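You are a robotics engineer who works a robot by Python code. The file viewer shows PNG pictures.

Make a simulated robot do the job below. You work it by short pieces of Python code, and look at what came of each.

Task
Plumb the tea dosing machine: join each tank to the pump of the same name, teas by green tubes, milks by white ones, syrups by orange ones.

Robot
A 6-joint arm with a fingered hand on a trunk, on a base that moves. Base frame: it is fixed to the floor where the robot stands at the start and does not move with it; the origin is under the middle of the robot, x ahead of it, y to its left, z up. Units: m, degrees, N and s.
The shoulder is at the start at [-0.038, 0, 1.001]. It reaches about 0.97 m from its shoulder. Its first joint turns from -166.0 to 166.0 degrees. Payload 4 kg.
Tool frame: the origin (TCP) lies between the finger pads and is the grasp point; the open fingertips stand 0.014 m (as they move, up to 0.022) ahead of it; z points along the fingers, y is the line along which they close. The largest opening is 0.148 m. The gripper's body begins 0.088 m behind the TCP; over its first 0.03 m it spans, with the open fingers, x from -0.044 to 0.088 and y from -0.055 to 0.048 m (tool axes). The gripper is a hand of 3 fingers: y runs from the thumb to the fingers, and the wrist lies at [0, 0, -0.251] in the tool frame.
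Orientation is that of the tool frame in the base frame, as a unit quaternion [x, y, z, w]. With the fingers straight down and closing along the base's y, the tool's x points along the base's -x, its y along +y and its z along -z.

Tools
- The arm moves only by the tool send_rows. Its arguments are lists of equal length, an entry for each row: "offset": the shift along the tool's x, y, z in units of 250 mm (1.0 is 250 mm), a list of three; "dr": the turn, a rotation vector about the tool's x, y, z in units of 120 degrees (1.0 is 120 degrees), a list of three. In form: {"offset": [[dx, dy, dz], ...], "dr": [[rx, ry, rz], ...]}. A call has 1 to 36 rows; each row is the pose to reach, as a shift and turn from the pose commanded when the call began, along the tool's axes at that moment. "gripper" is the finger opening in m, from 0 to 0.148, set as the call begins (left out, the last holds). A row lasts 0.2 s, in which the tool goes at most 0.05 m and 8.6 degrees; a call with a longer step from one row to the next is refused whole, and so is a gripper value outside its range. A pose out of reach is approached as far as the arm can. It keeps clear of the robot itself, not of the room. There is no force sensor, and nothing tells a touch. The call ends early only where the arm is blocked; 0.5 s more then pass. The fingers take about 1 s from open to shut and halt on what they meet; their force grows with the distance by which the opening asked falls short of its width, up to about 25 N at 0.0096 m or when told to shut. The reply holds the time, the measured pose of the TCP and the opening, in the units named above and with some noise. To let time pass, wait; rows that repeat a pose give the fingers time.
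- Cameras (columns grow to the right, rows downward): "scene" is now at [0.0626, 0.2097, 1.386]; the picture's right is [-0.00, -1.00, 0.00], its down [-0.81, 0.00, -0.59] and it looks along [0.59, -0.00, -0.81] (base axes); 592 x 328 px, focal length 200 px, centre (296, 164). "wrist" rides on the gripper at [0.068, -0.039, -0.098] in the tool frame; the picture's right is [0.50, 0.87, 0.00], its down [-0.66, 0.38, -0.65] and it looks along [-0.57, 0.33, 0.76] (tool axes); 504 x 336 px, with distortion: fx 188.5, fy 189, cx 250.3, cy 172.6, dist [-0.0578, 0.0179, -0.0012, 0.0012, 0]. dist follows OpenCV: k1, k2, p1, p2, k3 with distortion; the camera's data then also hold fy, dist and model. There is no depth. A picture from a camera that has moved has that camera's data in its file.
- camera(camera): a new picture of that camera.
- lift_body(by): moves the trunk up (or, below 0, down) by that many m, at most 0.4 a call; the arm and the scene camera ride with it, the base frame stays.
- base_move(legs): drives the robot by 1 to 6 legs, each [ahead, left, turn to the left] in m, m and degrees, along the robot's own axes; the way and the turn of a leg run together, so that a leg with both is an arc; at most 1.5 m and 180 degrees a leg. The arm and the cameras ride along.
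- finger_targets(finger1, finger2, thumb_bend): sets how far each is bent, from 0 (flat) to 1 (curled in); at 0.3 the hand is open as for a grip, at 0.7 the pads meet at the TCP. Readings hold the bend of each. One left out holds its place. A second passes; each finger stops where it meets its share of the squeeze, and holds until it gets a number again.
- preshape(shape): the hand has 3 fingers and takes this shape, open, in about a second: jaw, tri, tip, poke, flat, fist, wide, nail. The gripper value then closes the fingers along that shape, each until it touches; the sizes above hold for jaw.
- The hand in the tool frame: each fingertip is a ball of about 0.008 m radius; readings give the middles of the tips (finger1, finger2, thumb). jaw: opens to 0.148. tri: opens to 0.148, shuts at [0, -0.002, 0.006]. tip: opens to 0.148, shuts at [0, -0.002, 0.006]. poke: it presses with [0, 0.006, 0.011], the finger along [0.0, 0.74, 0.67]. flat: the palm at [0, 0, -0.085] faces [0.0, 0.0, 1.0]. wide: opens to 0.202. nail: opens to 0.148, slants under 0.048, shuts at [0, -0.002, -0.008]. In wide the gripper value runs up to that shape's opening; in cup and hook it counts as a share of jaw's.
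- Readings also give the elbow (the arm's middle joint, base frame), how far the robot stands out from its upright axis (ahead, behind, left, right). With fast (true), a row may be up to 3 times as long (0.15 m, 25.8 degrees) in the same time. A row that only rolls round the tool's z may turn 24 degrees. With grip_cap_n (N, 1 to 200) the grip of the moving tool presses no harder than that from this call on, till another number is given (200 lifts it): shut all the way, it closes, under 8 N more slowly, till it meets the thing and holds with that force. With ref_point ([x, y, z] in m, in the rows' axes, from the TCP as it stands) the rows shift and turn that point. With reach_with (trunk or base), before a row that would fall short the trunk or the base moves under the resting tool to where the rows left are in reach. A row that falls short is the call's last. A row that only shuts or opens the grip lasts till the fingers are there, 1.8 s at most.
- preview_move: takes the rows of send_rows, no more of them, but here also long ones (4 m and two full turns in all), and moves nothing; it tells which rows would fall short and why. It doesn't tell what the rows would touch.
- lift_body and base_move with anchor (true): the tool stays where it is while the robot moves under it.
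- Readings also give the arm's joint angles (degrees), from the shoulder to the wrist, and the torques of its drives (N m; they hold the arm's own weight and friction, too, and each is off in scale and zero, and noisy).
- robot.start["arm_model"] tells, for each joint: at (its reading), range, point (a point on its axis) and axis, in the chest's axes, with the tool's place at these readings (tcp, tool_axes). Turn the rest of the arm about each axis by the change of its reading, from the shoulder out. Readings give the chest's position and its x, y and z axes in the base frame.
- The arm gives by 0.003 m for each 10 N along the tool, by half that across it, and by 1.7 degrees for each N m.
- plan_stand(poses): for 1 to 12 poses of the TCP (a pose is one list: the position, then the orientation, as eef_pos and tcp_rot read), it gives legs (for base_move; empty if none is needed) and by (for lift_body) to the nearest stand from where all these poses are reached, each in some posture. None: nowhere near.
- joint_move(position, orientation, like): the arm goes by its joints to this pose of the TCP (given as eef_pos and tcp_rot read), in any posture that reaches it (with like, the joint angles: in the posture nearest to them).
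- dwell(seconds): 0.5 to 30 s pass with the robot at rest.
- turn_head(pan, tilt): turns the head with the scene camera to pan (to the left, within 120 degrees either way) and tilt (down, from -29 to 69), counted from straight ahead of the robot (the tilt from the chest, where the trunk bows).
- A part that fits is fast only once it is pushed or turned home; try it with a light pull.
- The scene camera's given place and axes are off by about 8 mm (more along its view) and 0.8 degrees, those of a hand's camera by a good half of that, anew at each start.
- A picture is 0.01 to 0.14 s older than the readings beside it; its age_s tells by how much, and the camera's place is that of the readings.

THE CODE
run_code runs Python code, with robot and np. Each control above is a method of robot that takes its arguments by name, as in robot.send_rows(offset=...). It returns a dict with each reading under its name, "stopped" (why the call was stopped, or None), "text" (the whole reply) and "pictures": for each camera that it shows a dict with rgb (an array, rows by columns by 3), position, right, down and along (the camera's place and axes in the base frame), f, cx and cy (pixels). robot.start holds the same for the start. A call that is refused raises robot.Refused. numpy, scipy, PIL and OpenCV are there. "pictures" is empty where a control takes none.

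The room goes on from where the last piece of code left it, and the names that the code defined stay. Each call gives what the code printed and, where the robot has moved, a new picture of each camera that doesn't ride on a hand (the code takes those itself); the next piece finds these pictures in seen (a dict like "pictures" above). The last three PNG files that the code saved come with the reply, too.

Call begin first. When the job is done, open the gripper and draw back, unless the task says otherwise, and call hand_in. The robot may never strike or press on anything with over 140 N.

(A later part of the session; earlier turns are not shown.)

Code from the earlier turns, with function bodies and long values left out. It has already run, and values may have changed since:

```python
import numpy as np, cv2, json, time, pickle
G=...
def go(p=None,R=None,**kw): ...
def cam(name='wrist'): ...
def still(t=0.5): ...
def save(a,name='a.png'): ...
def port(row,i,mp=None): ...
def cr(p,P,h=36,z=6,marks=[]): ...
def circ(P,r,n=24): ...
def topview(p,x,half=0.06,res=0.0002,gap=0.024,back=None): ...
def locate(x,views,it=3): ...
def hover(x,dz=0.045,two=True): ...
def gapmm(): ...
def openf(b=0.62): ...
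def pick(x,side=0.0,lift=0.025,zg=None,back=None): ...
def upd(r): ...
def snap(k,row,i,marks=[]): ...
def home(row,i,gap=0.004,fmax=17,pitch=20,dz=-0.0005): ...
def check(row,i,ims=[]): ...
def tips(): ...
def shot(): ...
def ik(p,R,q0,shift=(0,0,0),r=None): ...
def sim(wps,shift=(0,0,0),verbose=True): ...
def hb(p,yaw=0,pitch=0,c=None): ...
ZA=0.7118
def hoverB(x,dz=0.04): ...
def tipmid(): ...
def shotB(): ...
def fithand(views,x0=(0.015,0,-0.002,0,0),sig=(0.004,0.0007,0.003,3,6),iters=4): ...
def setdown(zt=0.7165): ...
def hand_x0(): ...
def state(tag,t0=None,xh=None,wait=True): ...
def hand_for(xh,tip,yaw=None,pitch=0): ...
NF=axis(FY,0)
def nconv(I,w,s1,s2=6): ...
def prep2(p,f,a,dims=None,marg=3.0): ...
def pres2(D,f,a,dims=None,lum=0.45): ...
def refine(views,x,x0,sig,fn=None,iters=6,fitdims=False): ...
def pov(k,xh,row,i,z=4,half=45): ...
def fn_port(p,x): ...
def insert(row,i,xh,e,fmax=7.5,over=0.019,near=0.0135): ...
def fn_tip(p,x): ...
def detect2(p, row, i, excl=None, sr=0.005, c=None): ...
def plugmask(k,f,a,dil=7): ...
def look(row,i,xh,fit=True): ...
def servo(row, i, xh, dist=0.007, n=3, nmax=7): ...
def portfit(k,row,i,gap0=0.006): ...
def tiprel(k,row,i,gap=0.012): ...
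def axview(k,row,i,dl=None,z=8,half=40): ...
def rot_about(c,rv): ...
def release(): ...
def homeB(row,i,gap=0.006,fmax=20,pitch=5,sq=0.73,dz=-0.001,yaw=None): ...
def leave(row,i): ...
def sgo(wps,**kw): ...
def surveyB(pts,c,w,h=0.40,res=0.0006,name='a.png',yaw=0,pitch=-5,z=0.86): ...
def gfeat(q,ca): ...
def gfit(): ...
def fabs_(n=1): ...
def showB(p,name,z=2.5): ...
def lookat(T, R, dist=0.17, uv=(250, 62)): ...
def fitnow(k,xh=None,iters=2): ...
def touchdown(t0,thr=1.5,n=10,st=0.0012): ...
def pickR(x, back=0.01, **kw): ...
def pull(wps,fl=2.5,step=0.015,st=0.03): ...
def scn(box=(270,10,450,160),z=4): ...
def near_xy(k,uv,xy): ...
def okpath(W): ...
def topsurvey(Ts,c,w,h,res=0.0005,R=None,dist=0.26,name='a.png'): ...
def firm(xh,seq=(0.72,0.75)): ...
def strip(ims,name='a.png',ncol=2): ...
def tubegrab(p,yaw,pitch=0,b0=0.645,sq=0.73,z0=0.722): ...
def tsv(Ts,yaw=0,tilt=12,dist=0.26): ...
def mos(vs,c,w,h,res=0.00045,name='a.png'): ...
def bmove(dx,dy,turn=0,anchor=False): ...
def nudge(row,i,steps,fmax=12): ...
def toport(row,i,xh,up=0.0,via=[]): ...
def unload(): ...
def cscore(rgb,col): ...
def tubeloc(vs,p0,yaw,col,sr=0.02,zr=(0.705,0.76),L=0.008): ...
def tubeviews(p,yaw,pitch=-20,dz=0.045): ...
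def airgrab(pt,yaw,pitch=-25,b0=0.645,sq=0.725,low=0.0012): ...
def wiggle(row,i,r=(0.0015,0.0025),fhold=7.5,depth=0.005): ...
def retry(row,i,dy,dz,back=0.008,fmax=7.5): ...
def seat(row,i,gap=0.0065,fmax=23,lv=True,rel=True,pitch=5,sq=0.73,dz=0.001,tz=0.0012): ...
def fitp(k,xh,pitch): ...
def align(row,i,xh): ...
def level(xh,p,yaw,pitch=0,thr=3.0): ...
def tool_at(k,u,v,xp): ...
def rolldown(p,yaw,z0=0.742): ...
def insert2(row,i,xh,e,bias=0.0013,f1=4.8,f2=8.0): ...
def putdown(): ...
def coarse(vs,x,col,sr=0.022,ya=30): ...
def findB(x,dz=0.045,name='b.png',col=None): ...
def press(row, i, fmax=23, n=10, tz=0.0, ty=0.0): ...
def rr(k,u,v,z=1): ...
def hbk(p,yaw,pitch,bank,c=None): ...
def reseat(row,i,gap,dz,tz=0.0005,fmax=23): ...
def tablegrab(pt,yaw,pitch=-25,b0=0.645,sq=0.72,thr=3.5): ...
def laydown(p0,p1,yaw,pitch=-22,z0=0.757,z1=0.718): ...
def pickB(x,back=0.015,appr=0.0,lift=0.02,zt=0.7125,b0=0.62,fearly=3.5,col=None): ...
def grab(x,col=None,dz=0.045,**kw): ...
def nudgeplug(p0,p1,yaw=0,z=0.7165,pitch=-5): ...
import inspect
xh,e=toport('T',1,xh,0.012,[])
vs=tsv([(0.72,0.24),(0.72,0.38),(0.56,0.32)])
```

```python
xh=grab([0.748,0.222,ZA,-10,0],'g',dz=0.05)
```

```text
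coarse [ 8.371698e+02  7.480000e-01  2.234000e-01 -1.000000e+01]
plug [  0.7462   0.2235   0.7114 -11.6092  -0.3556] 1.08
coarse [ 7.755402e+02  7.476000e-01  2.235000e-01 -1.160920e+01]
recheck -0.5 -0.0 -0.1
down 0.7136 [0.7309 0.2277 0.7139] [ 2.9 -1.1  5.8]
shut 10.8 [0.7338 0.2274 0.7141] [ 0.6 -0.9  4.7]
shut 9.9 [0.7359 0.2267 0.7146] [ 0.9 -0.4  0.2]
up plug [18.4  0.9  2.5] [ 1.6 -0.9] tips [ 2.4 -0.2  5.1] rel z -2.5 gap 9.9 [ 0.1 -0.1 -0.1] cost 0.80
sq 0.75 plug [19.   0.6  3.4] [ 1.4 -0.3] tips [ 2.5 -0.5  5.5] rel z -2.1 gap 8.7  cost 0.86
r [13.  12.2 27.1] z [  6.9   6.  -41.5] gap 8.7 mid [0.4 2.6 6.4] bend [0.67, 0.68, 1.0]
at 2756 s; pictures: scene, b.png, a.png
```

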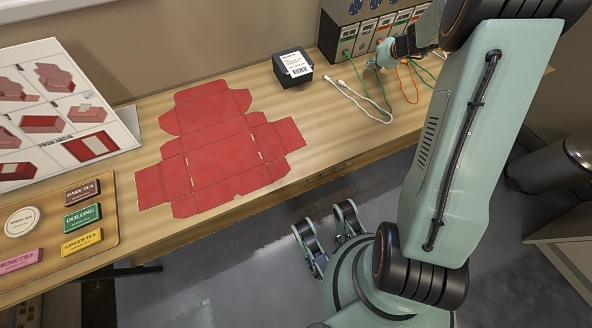

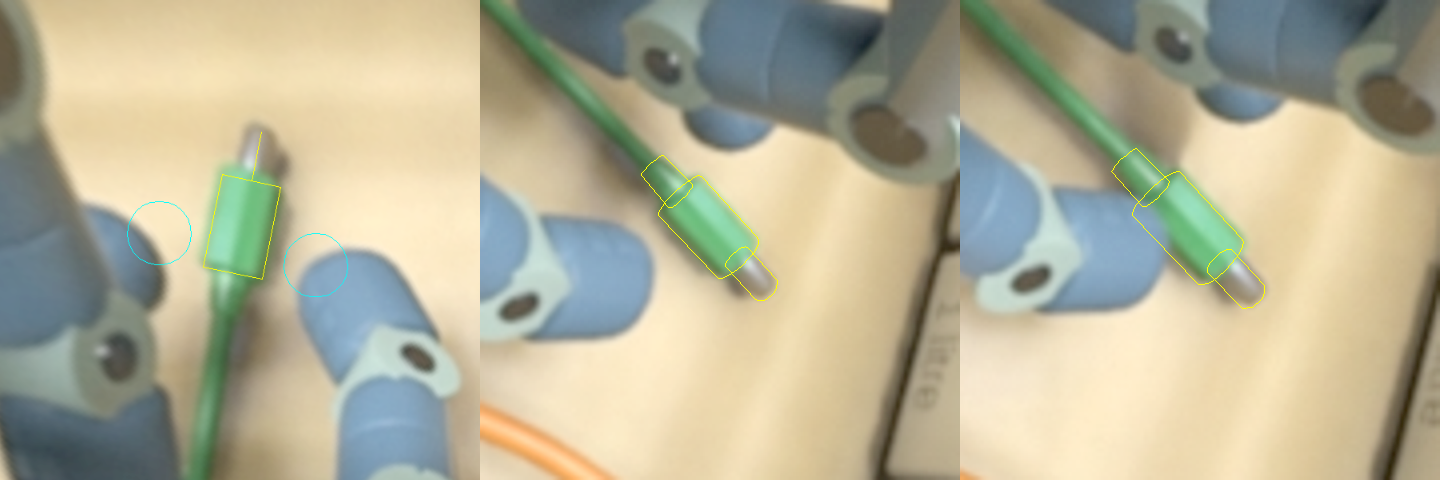

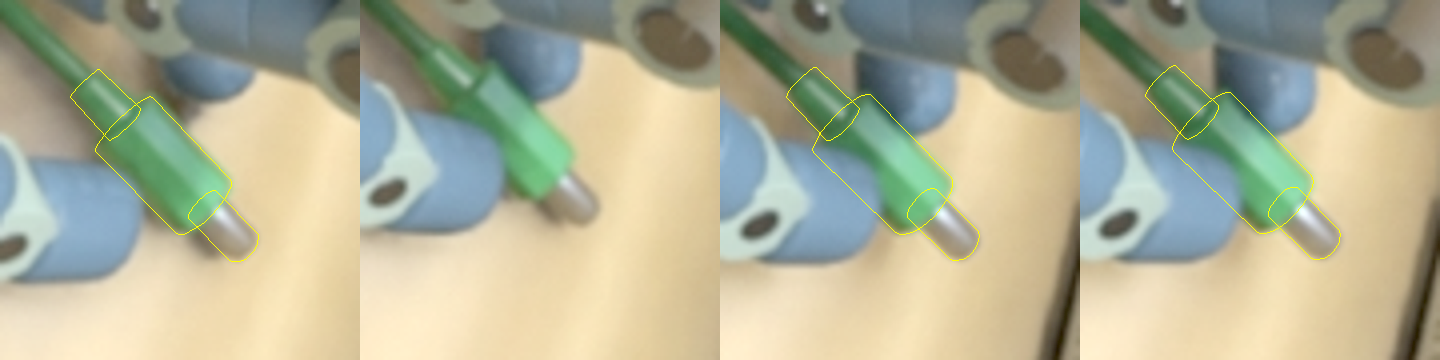

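```python
W=[hb((0.68,0.232,0.742),-8,0),hb((0.615,0.232,0.738),-3,0)]
print(sim(W),okpath(W));sgo(W,step=0.012);still(1.0)
k=cam();showB(k,'a.png',2);save(scn((320,30,460,150),6),'b.png');print(gapmm())
```

```text
sim ok True end [ 51.  20.   0. 112.  83.  37.  67.] margin [113.  91.  99.  35.  81.  78.  78.] min|q6| 25.0 maxstep 5.0 E 0.0
True True
8.716593616435091
at 2760 s; pictures: scene, a.png, b.png
```

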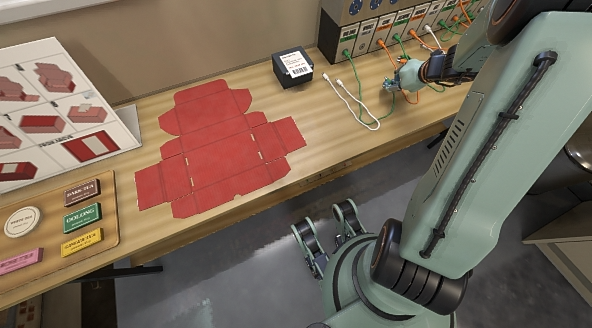

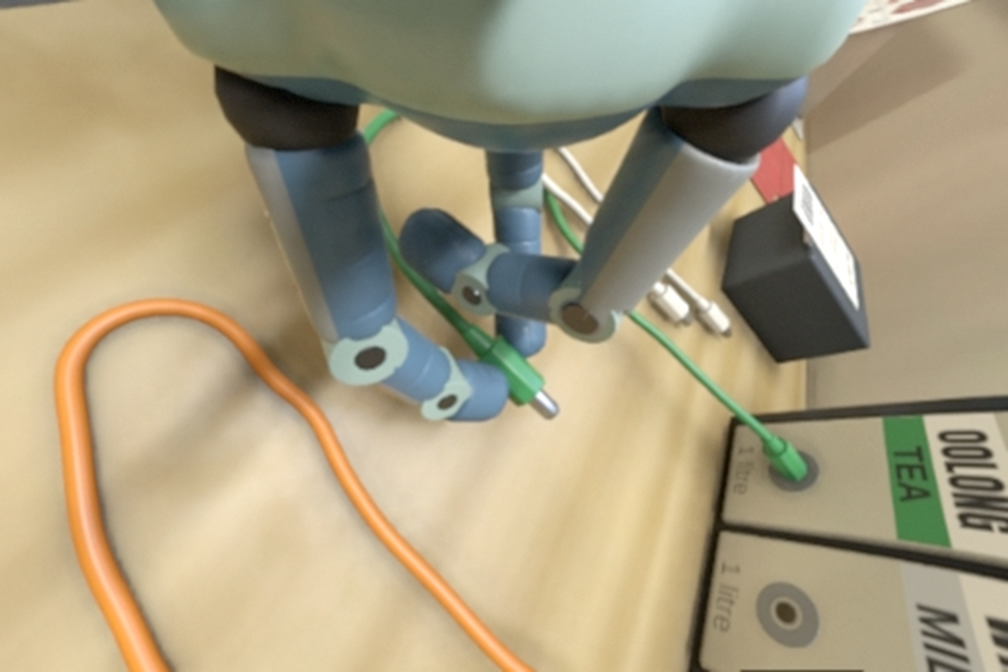

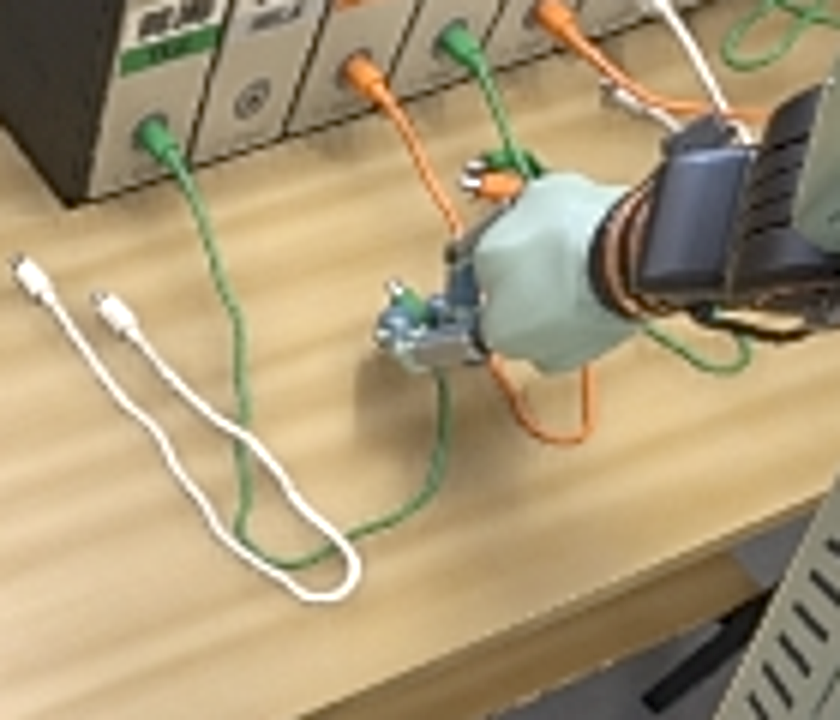

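```python
putdown()
go(G.cp+[0,0,0.04],step=0.02)
vs=tsv([(0.60,0.26),(0.72,0.39)])
mos(vs,(0.63,0.32,ZA),0.42,0.42);
```

```text
at 2779 s; pictures: scene, a.png
```

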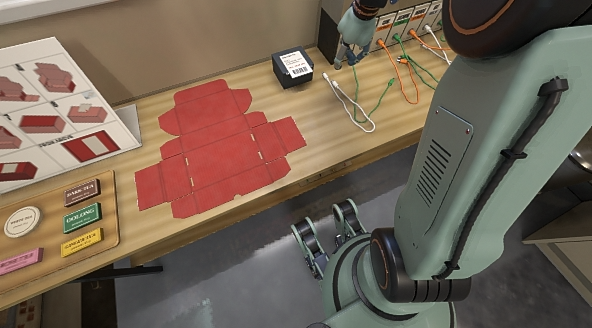

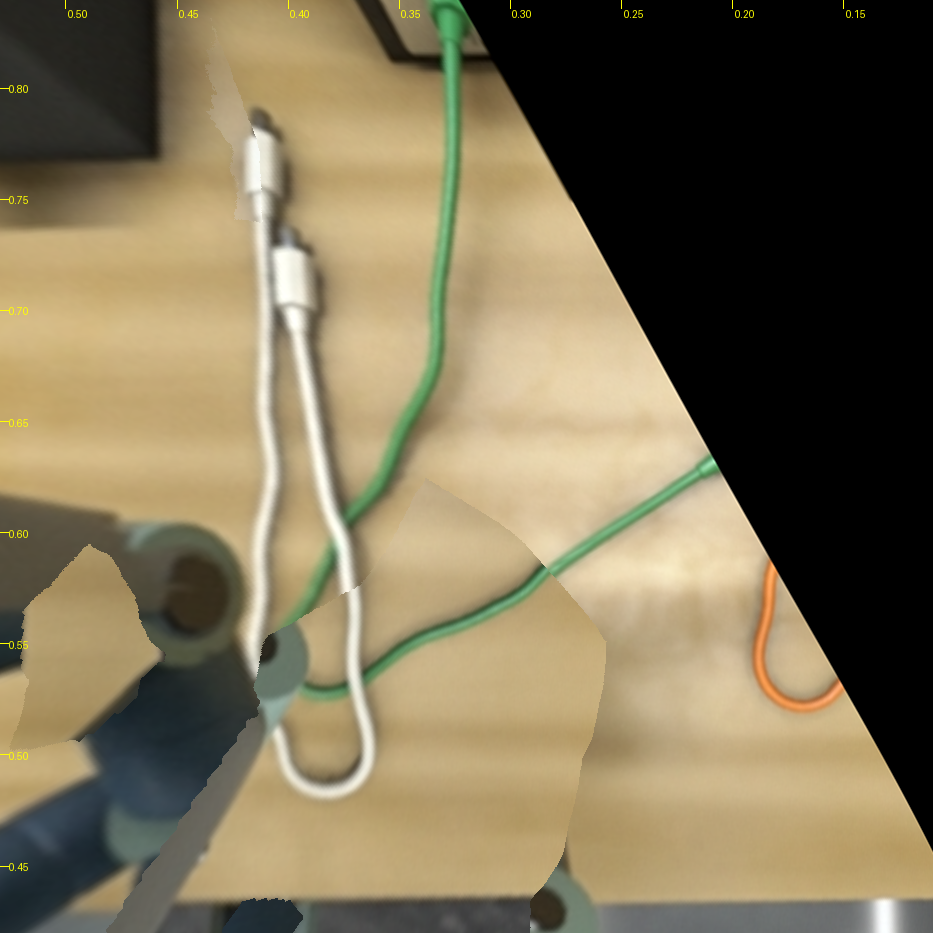

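```python
W=[hb((0.69,0.40,0.80),5,0)];print(sim(W),okpath(W));sgo(W)
bmove(0,0.09)
x=findB(np.array([0.779,0.412,ZA,2,0.]),0.06,col='w')
```

```text
sim ok True end [ 31.   7.   0. 115.  72.  28.  87.] margin [133.  90.  99.  32.  92.  60.  19.] min|q6| 28.0 maxstep 13.0 E 0.0001
True True
None [-0.0201, 0.693, 16.3] chest [0.116 0.673 0.882] pinch [0.688 0.491 0.798] [30.5, 6.9, 0.0, 115.3, 72.4, 28.2, 86.6]
coarse [7.578085e+02 7.776000e-01 4.134000e-01 2.000000e+00]
plug [ 0.7761  0.4129  0.7104  0.4051 -0.0419] 0.91
at 2787 s; pictures: scene, b.png
```

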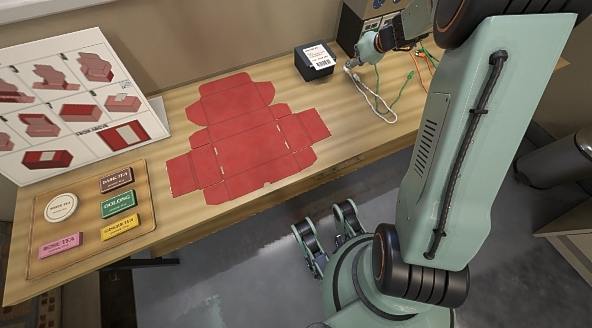

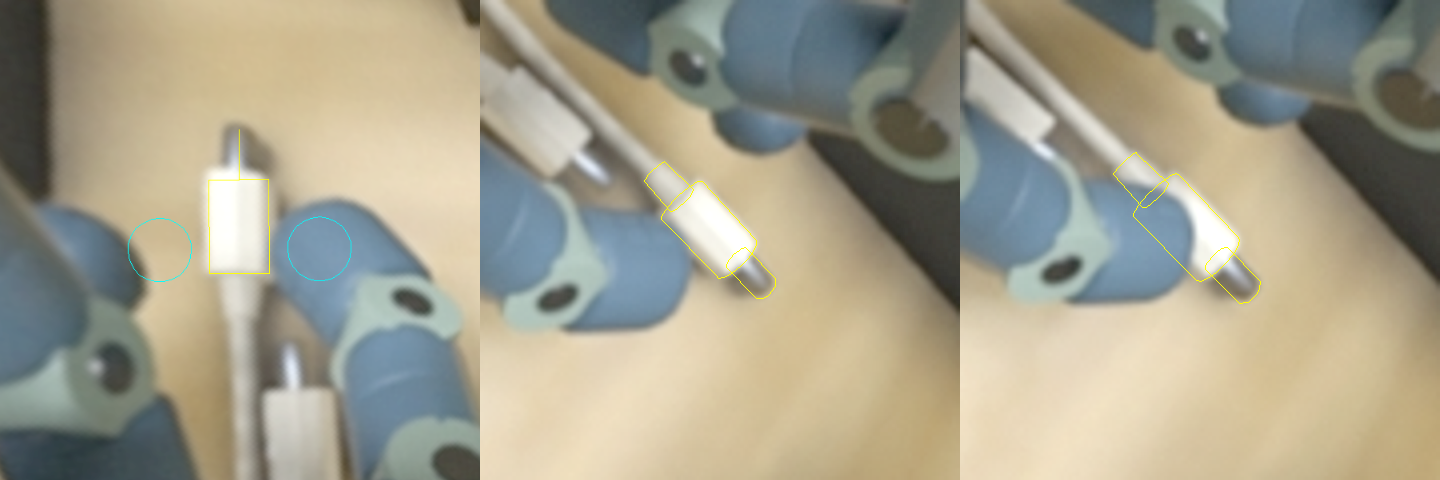

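```python
xh=pickB(x,col='w');xh=firm(xh,(0.75,))
```

```text
coarse [7.573356e+02 7.782000e-01 4.150000e-01 5.405100e+00]
recheck -0.0 0.3 0.0
down 0.7124 [0.7588 0.4114 0.7145] [ 1.1 -0.1  2.6]
shut 9.9 [0.7613 0.4118 0.7153] [1.3 0.  3.1]
shut 10.3 [0.7656 0.4121 0.7144] [ 1.3 -0.6  0.5]
up plug [18.9  0.9  1.2] [ 1.  -1.7] tips [ 2.2 -0.7  3.6] rel z -2.4 gap 8.9 [ 0.6 -0.1 -0.7] cost 0.92
sq 0.75 plug [19.6  0.9  2.6] [ 1.2 -0.9] tips [ 3.  -1.   4.8] rel z -2.2 gap 9.4  cost 0.99
r [13.9 12.1 28.3] z [  7.4   7.2 -41.4] gap 9.4 mid [1.  2.6 7.3] bend [0.67, 0.68, 1.0]
at 2805 s; pictures: scene, a.png
```

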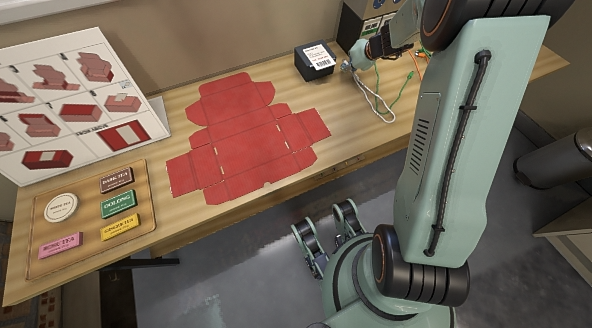

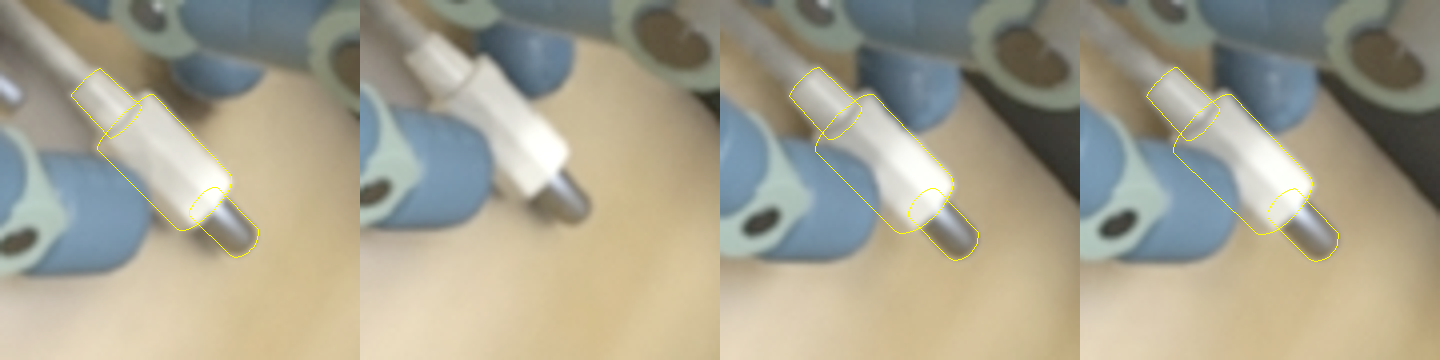

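```python
W=[hb((0.725,0.425,0.737),5,0),hb((0.715,0.49,0.735),22,0)]
print(sim(W),okpath(W));sgo(W,step=0.012);still(1.0)
k=cam();showB(k,'a.png',2);save(scn((300,30,440,150),6),'b.png');print(gapmm())
```

```text
sim ok True end [ 32.  20.   0. 107.  75.  39.  68.] margin [130.  93.  99.  40.  86.  76.  85.] min|q6| 26.0 maxstep 5.0 E 0.0
True True
9.517445013166974
at 2808 s; pictures: scene, a.png, b.png
```

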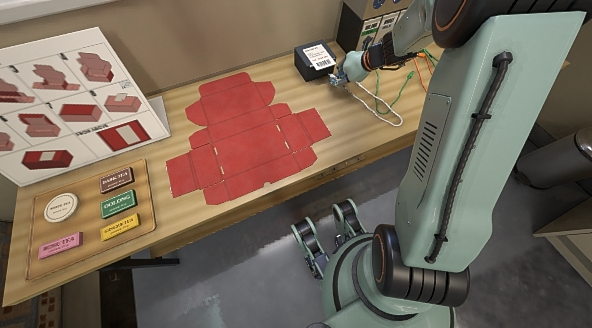

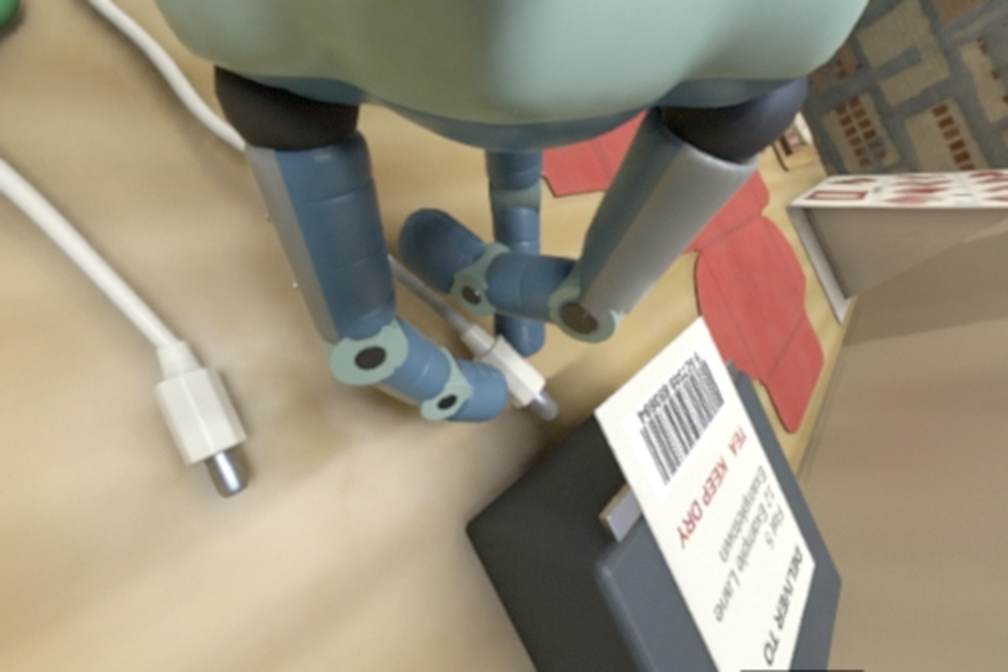

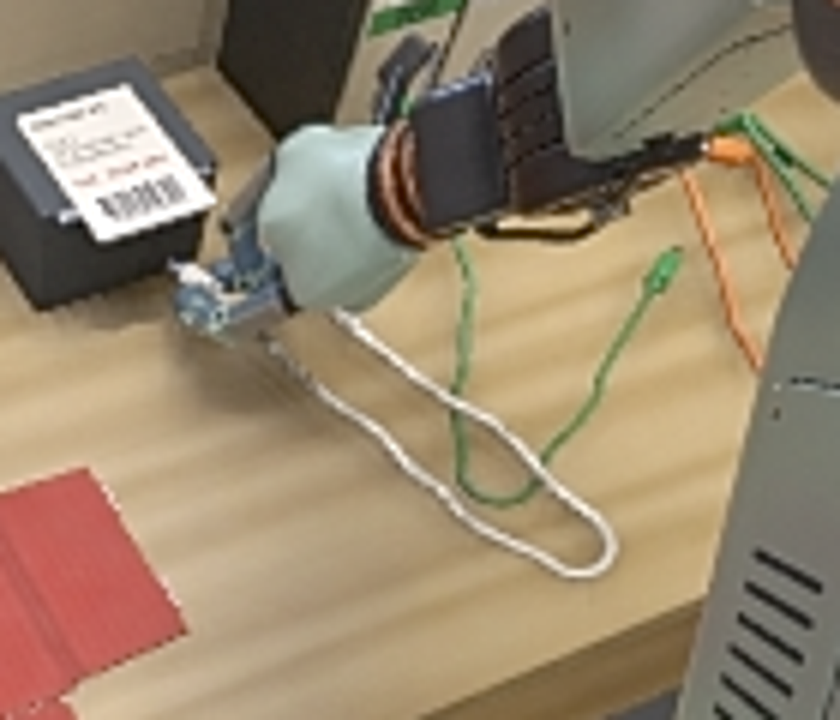

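```python
W=[hb((0.695,0.512,0.732),30,0)]
print(sim(W),okpath(W));sgo(W,step=0.01);still(0.6)
putdown()
go(G.cp+[-0.03,-0.02,0.04],step=0.02)
vs=tsv([(0.68,0.45)],yaw=20)
mos(vs,(0.63,0.42,ZA),0.42,0.42);
```

```text
sim ok True end [ 33.  19.   0. 109.  73.  44.  62.] margin [131.  98.  99.  38.  89.  71. 104.] min|q6| 39.0 maxstep 3.0 E 0.0
True True
at 2825 s; pictures: scene, a.png
```

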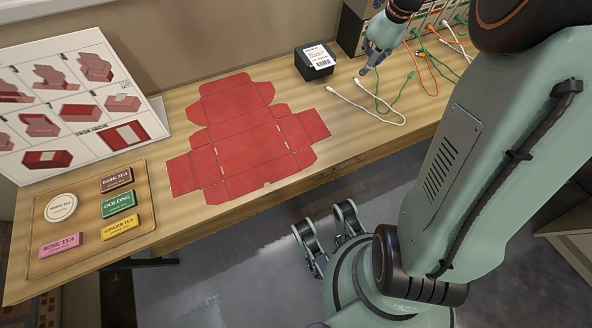

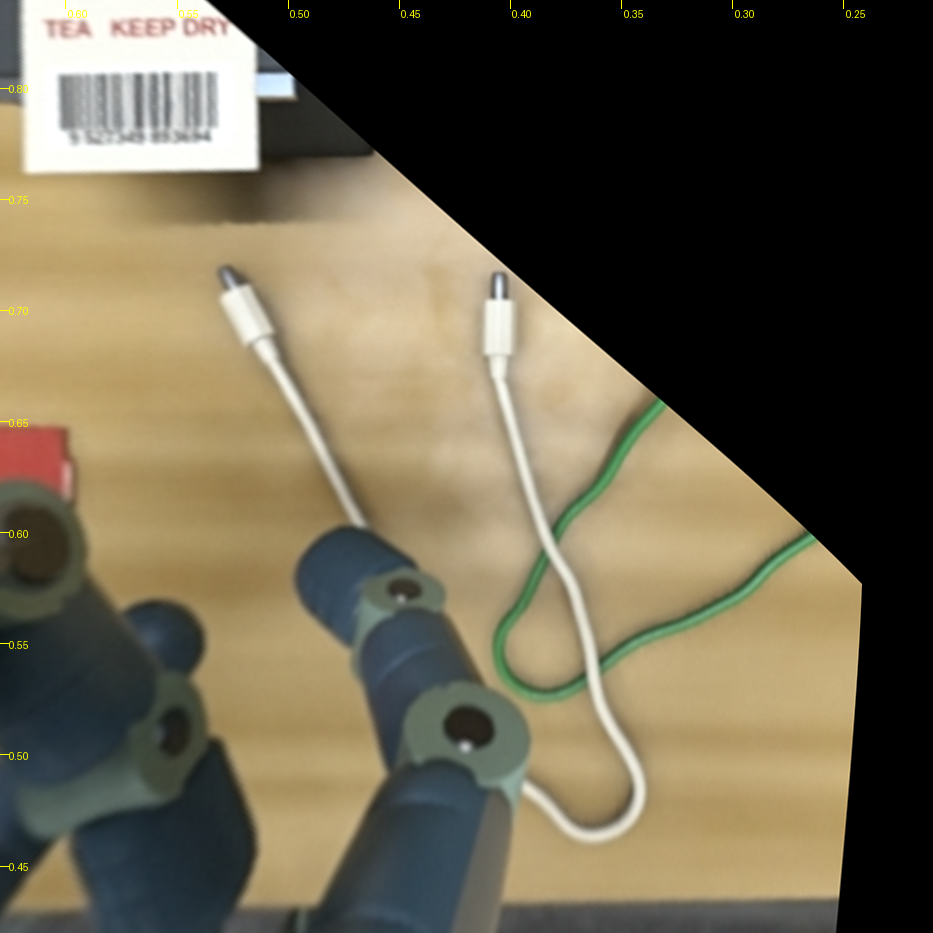

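```python
xh=grab([0.705,0.405,ZA,0,0],'w',dz=0.05)
```

```text
coarse [8.055562e+02 7.071000e-01 4.064000e-01 0.000000e+00]
plug [ 0.7059  0.4076  0.7096 -0.2126  0.1232] 1.02
coarse [ 7.58391e+02  7.06600e-01  4.06900e-01 -2.12600e-01]
recheck -1.1 -1.4 -0.6
down 0.7124 [0.6889 0.4094 0.7143] [ 1.5 -0.9  3.3]
shut 11.2 [0.6925 0.4098 0.7145] [ 1.1 -0.4  3.8]
shut 9.7 [0.6959 0.4067 0.7142] [ 2.  -0.9 -1.4]
up plug [16.1  1.1  2.1] [ 1.  -1.9] tips [ 2.4 -0.3  4.5] rel z -2.4 gap 9.7 [ 0.8 -0.3 -0.3] cost 0.90
sq 0.75 plug [16.7  1.1  3.2] [-0.3 -0.6] tips [ 3.8 -0.6  5.4] rel z -2.1 gap 8.4  cost 0.98
r [12.9 11.6 28.9] z [  7.7   7.  -38.2] gap 8.4 mid [0.6 1.6 7.4] bend [0.67, 0.68, 1.0]
at 2846 s; pictures: scene, b.png, a.png
```

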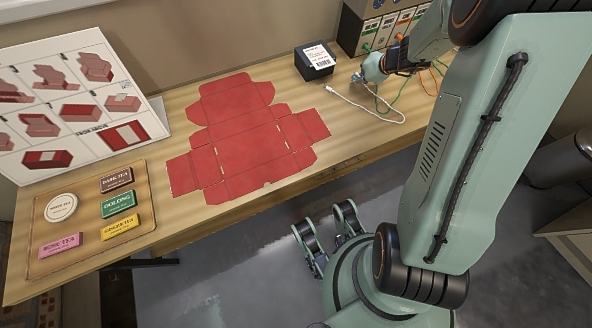

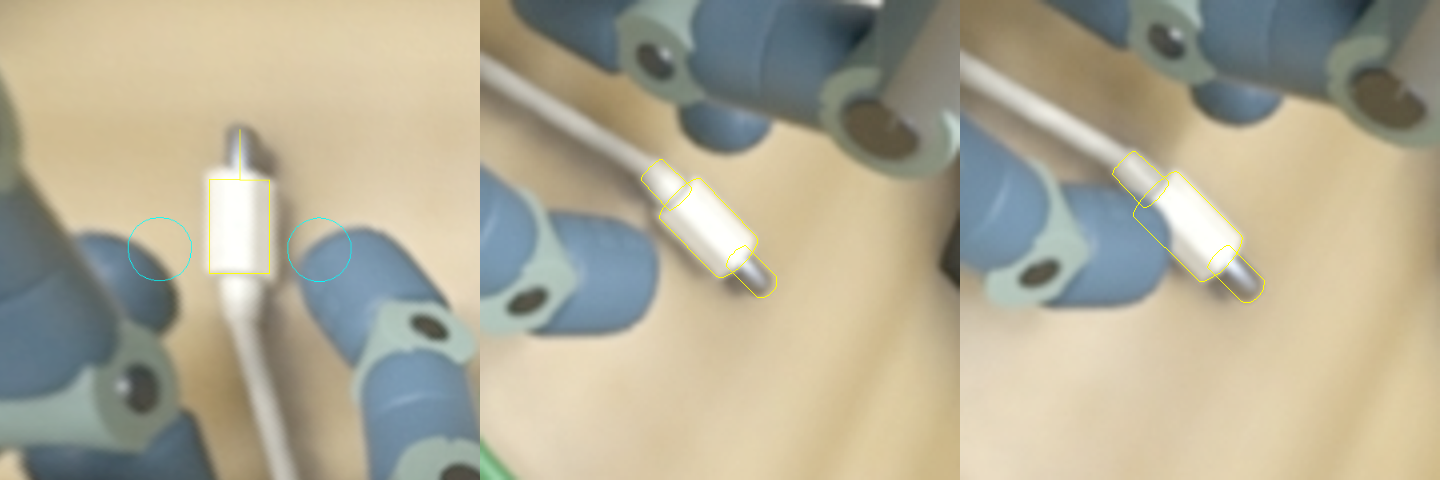

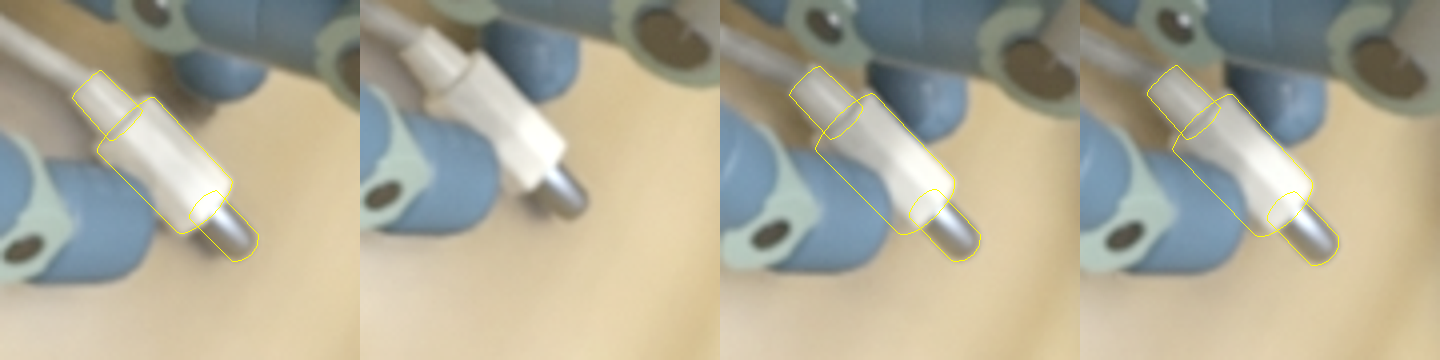

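```python
W=[hb((0.69,0.40,0.80),0,0)]
print(sim(W),okpath(W));sgo(W,step=0.015);still(0.6)
bmove(0,-0.11)
W=[hb((0.71,0.24,0.80),0,0)]
print(sim(W),okpath(W));sgo(W,step=0.012);still(1.0)
k=cam();showB(k,'a.png',2);save(scn((300,30,440,150),6),'b.png');print(gapmm())
```

```text
sim ok True end [ 39.  13.   0. 107.  69.  33.  90.] margin [125.  97.  99.  36.  79.  82.  82.] min|q6| 29.0 maxstep 5.0 E 0.0
True True
None [0.0125, 0.5858, 16.3] chest [0.119 0.562 0.881] pinch [0.689 0.289 0.799] [39.4, 12.9, 0.0, 107.3, 69.3, 32.6, 89.3]
sim ok True end [43. 19.  0. 97. 65. 37. 93.] margin [121.  97.  99.  40.  95.  78.  79.] min|q6| 33.0 maxstep 4.0 E 0.0
True True
8.376628150751284
at 2853 s; pictures: scene, a.png, b.png
```

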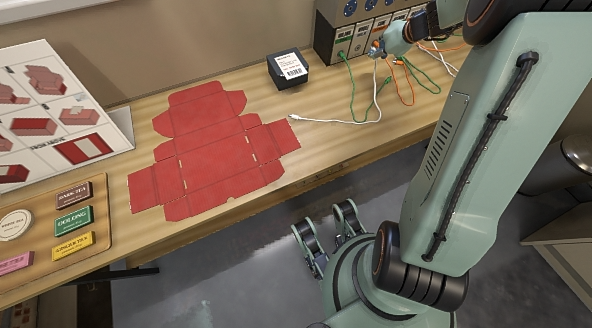

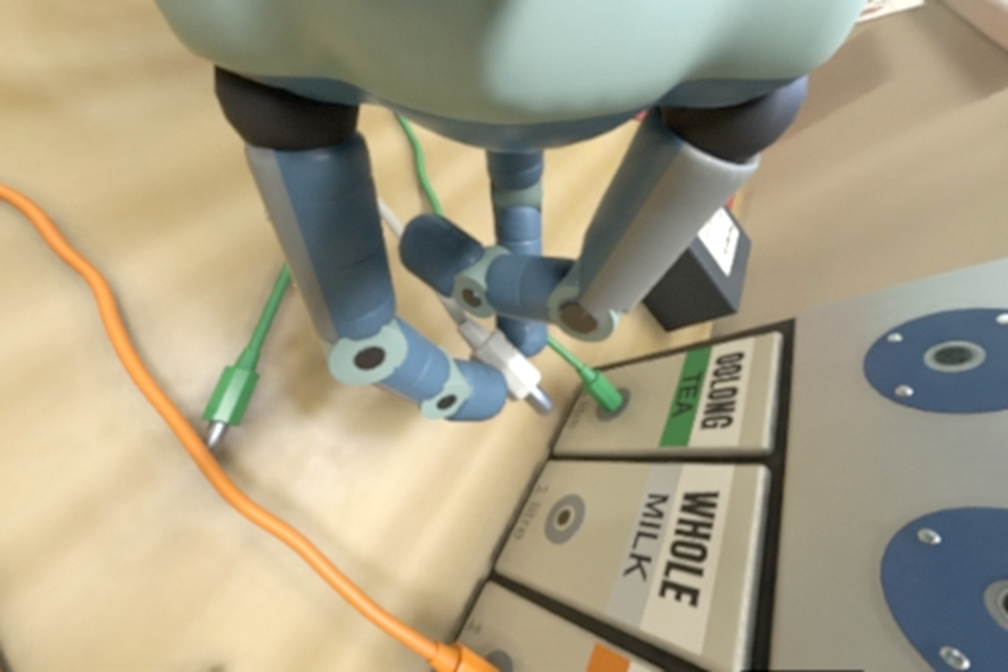

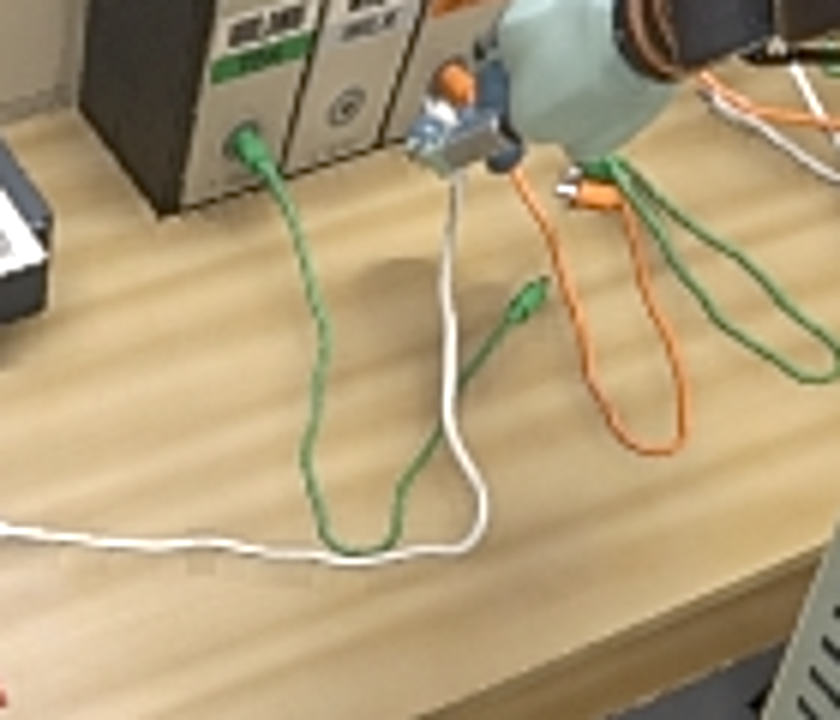

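```python
xh,e=toport('T',2,xh,0,[hb((0.75,0.233,0.785),0,0)])
print(xh,e);save(scn((270,30,430,150),6),'b.png')
```

```text
sim ok True end [38. 32.  0. 81. 61. 35. 99.] margin [122.  86.  99.  50.  96.  78.  73.] min|q6| 35.0 maxstep 5.0 E 0.0
 hand [15.7  0.5  5.4] [-0.7 -4.3] port ([0.7, -1.4], 0.84, 1.0) tip-port [-31.   -3.3   5.5] axis [ 0.2 -3.5] gap 8.4
 hand [15.8  0.6  5.5] [-0.5 -5.7] port ([0.6, -0.5], 0.85, 1.0) tip-port [-21.3  -0.1  -1.5] axis [ 0.9 -3.3] gap 8.4
 hand [20.2  0.8  5.2] [ 16.6 -25.5] port ([1.6, -0.4], 0.88, 1.0) tip-port [-15.3   9.2 -10.3] axis [ 17.6 -22.1] gap 8.4
 mean [19.5  3.2  0.5] [  8.2 -11.8]
 hand [19.5  3.2  0.5] [  8.2 -11.8] port ([1.1, -0.3], 0.84, 0.8) tip-port [-9.3  1.3  1.4] axis [1.1 0.1] gap 8.4
 hand [19.5  3.2  0.5] [  8.2 -11.8] port ([1.5, -0.3], 0.83, 0.79) tip-port [-9.2 -0.4  0.7] axis [1.  0.1] gap 8.4
 hand [19.5  3.2  0.5] [  8.2 -11.8] port ([1.3, 0.6], 0.91, 0.76) tip-port [-6.2  0.2  0. ] axis [1.  0.2] gap 8.4
[ 1.94658836e-02  3.18556907e-03  4.74597298e-04  8.24646536e+00
 -1.18400150e+01] [-0.007  0.     0.   ]
at 2863 s; pictures: scene, c.png, b.png
```

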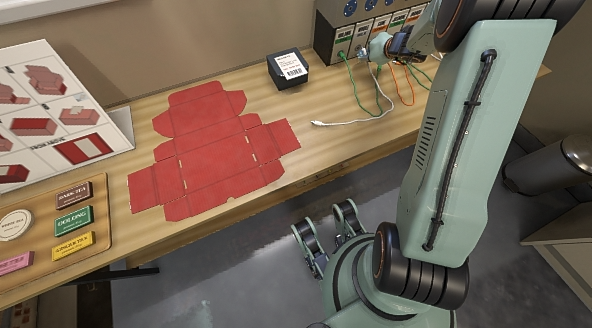

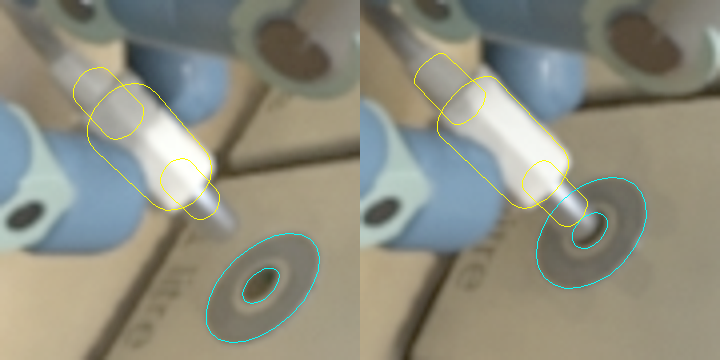

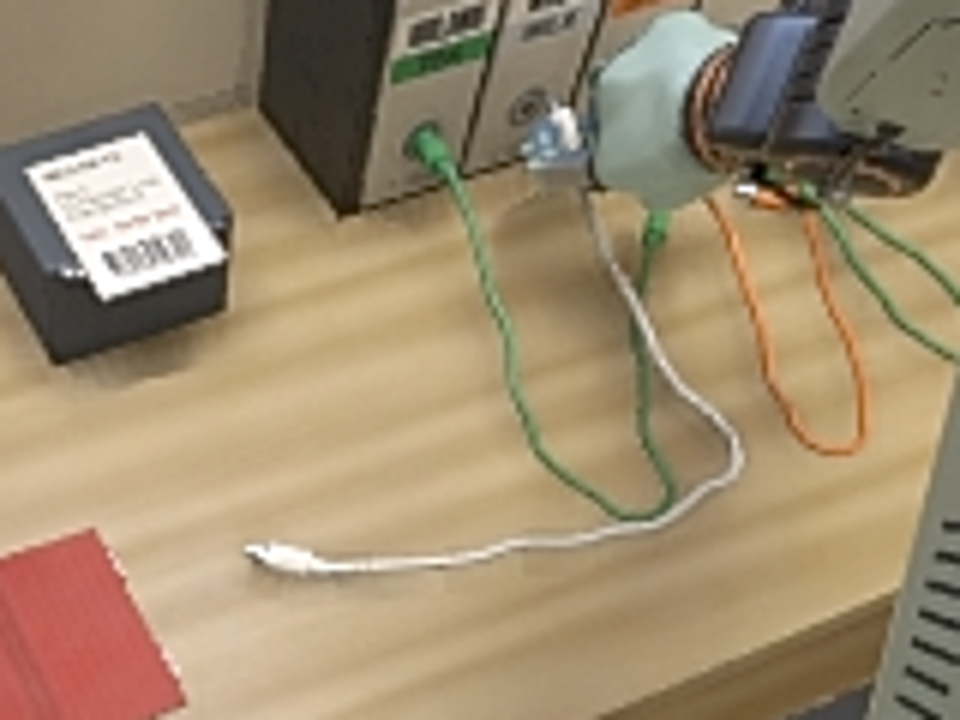

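```python
go(G.cp-NF*0.025,step=0.008);still()
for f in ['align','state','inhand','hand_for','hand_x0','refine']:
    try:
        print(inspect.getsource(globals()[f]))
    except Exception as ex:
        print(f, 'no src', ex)
```

```text
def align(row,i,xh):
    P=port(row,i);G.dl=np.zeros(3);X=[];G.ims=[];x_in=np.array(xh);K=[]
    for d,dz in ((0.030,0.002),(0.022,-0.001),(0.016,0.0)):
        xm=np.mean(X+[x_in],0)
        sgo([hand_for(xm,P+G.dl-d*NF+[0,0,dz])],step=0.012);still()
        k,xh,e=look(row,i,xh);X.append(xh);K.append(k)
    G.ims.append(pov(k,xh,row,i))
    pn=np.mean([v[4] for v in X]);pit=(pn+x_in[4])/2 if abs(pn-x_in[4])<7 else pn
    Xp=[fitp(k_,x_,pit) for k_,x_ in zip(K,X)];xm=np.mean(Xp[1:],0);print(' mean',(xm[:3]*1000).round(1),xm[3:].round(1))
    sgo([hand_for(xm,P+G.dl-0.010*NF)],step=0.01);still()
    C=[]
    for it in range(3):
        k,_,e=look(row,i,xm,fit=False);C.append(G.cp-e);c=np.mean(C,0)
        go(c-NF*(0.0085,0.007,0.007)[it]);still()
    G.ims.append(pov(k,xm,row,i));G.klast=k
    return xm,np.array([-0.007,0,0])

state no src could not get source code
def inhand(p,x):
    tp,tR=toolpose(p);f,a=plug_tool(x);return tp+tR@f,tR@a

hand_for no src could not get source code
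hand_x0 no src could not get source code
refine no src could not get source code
at 2864 s; pictures: scene
```

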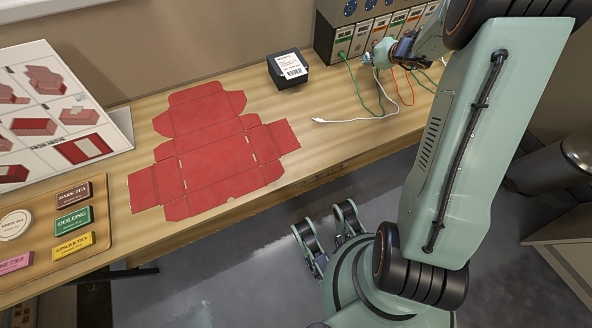

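```python
def align(row,i,xh):
    P=port(row,i);G.dl=np.zeros(3);X=[];G.ims=[];x_in=np.array(xh);K=[]
    for d,dz in ((0.030,0.002),(0.022,-0.001),(0.016,0.0)):
        xm=np.mean(X+[x_in],0)
        sgo([hand_for(xm,P+G.dl-d*NF+[0,0,dz])],step=0.012);still()
        k,x_,e=look(row,i,xh)
        if X and (abs(x_[3]-xh[3])>7 or abs(x_[4]-xh[4])>9): print(' outlier dropped');x_=np.array(xh)
        xh=x_;X.append(xh);K.append(k)
    G.ims.append(pov(k,xh,row,i))
    pn=np.mean([v[4] for v in X]);pit=(pn+x_in[4])/2 if abs(pn-x_in[4])<7 else pn
    Xp=[fitp(k_,x_,pit) for k_,x_ in zip(K,X)];print(' fits',[np.r_[v[:3]*1000,v[3:]].round(1).tolist() for v in Xp]);xm=np.median(Xp,0);print(' mean',(xm[:3]*1000).round(1),xm[3:].round(1))
    sgo([hand_for(xm,P+G.dl-0.010*NF)],step=0.01);still()
    C=[]
    for it in range(3):
        k,_,e=look(row,i,xm,fit=False);C.append(G.cp-e);c=np.mean(C,0)
        go(c-NF*(0.0085,0.007,0.007)[it]);still()
    G.ims.append(pov(k,xm,row,i));G.klast=k
    return xm,np.array([-0.007,0,0])
xh=np.array([0.0162,0.0008,0.0045,-0.4,-2.5])
xh,e=toport('T',2,xh,0,[])
print(xh,e)
```

```text
sim ok True end [38. 32.  0. 83. 67. 34. 94.] margin [123.  86.  99.  45.  59.  80.  78.] min|q6| 32.0 maxstep 8.0 E 0.0
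 hand [15.7  0.7  6. ] [-1.2 -3.5] port ([0.2, 0.4], 0.87, 1.0) tip-port [-29.6  -0.5   3.9] axis [-0.1 -1.1] gap 8.4
 hand [15.5  0.5  6.2] [-1.7 -3.1] port ([0.3, -0.6], 0.83, 1.0) tip-port [-22.2  -1.    2. ] axis [-0.  -0.1] gap 8.4
 hand [15.6  0.3  6.3] [-1.7 -2.3] port ([1.3, -2.0], 0.9, 0.99) tip-port [-16.   -0.7   3.5] axis [0.5 0.8] gap 8.4
 fits [[16.8, 2.3, 4.0, -2.4, -2.7], [16.3, 1.7, 4.7, -2.5, -2.7], [16.1, 1.2, 5.3, -2.0, -2.7]]
 mean [16.3  1.7  4.7] [-2.4 -2.7]
 hand [16.3  1.7  4.7] [-2.4 -2.7] port ([0.5, 0.2], 0.9, 0.9) tip-port [-9.2  1.2 -0.2] axis [1.  0.1] gap 8.4
 hand [16.3  1.7  4.7] [-2.4 -2.7] port ([1.6, -1.0], 0.89, 0.88) tip-port [-9.4 -0.6  0.6] axis [1.  0.1] gap 8.4
 hand [16.3  1.7  4.7] [-2.4 -2.7] port ([0.9, -1.8], 0.88, 0.82) tip-port [-7.2 -0.5  0.7] axis [0.9 0.1] gap 8.4
[ 1.63225379e-02  1.68681418e-03  4.71950570e-03 -2.42654781e+00
 -2.73834783e+00] [-0.007  0.     0.   ]
at 2872 s; pictures: scene, c.png
```

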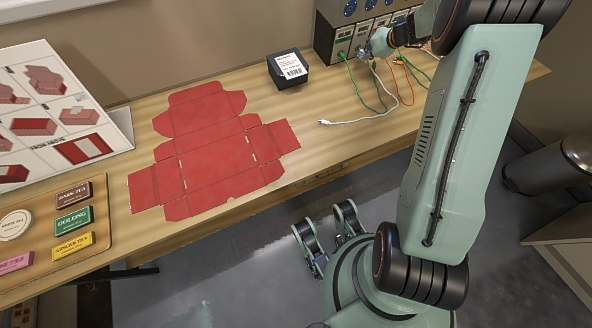

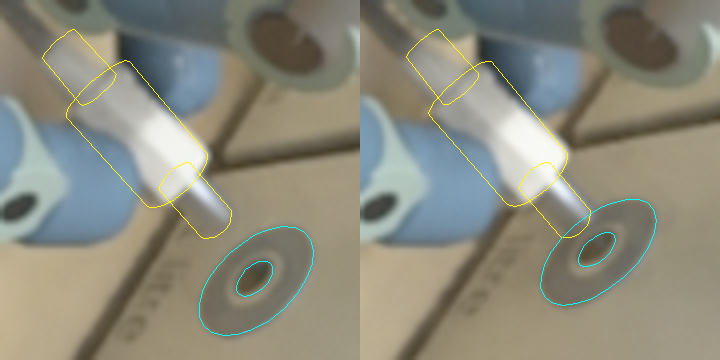

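```python
d=insert2('T',2,xh,e,bias=0.0003)
```

```text
-4.0:[-0.6, -0.0, -0.1] -2.5:[-0.3, -0.0, 0.0] -1.0:[-0.5, 0.0, 0.1] 0.5:[-0.4, 0.3, -0.4] 2.0:[-0.2, -0.2, -0.4] 3.5:[-1.8, 0.4, -1.3] 5.0:[-3.7, 0.3, -1.3] 6.5:[-4.5, 0.6, -1.4] 8.0:[-7.3, 0.4, -1.1]
stage1 tips [-22.   -0.5  -1.3] front est -6.7 gap 9.1
at 2879 s; pictures: scene, a.png
```

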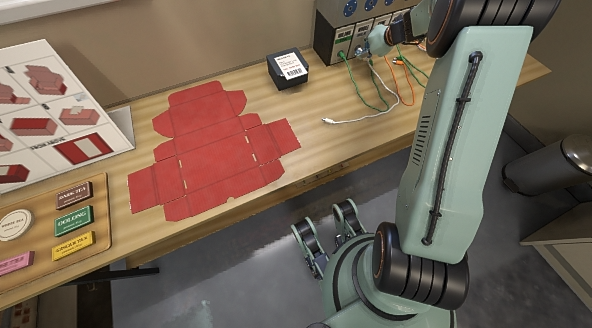

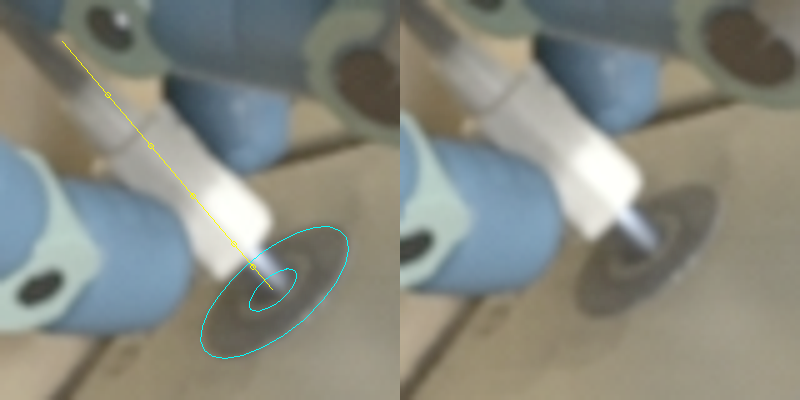

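```python
nudge('T',2,[(0.5,0,0.8),(1.5,0,0.3),(1.0,0,0),(1.0,0,0)],fmax=8.2)
```

```text
(0.5, 0, 0.8) [-5.1  0.5 -1. ] [-20.4   1.4  -1.4] 9.1
(1.5, 0, 0.3) [-6.9  0.9 -1.1] [-20.5   0.5   0.5] 9.1
(1.0, 0, 0) [-7.3  0.3 -1. ] [-20.2   0.8   0.3] 9.1
(1.0, 0, 0) [-9.5  0.8 -0.6] [-19.8  -0.3  -0.6] 8.7
at 2883 s; pictures: scene, a.png
```

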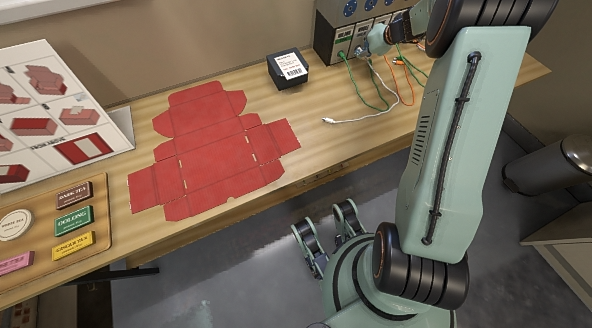

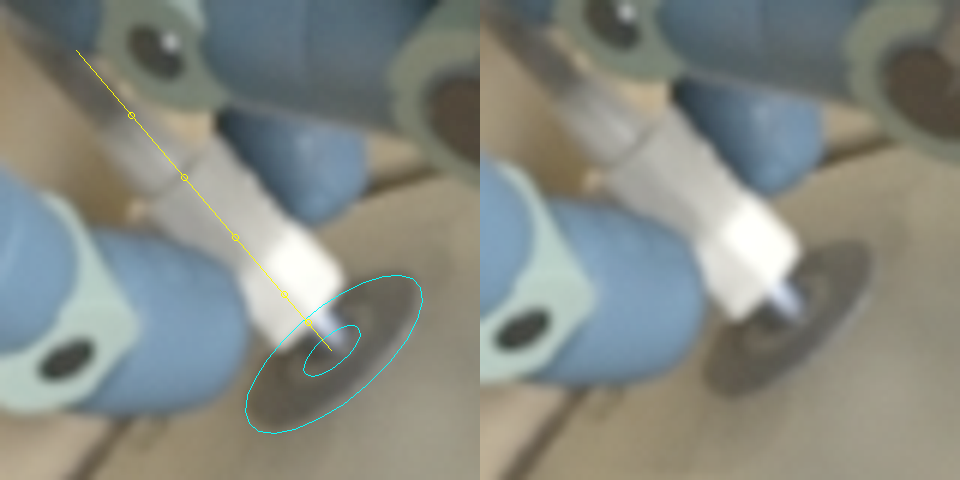

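```python
seat('T',2,0.006,dz=0,tz=0.001)
```

```text
closed [-36.7   1.6   4.5] gap 1.8 [-1.7 -0.7 -0.1]
-2@-37.7 -6@-37.1 -10@-36.6 -13@-35.8 -15@-34.3 -16@-34.4 -19@-34.8 -20@-36.0 -15@-30.8 -16@-30.6 -21@-29.3 -20@-29.3 -22@-29.4 -22@-29.4 | last [-22.2   0.6   1.4] [-29.4  -0.1   1.2] gap 2.6
at 2905 s; pictures: scene, a.png, b.png
```

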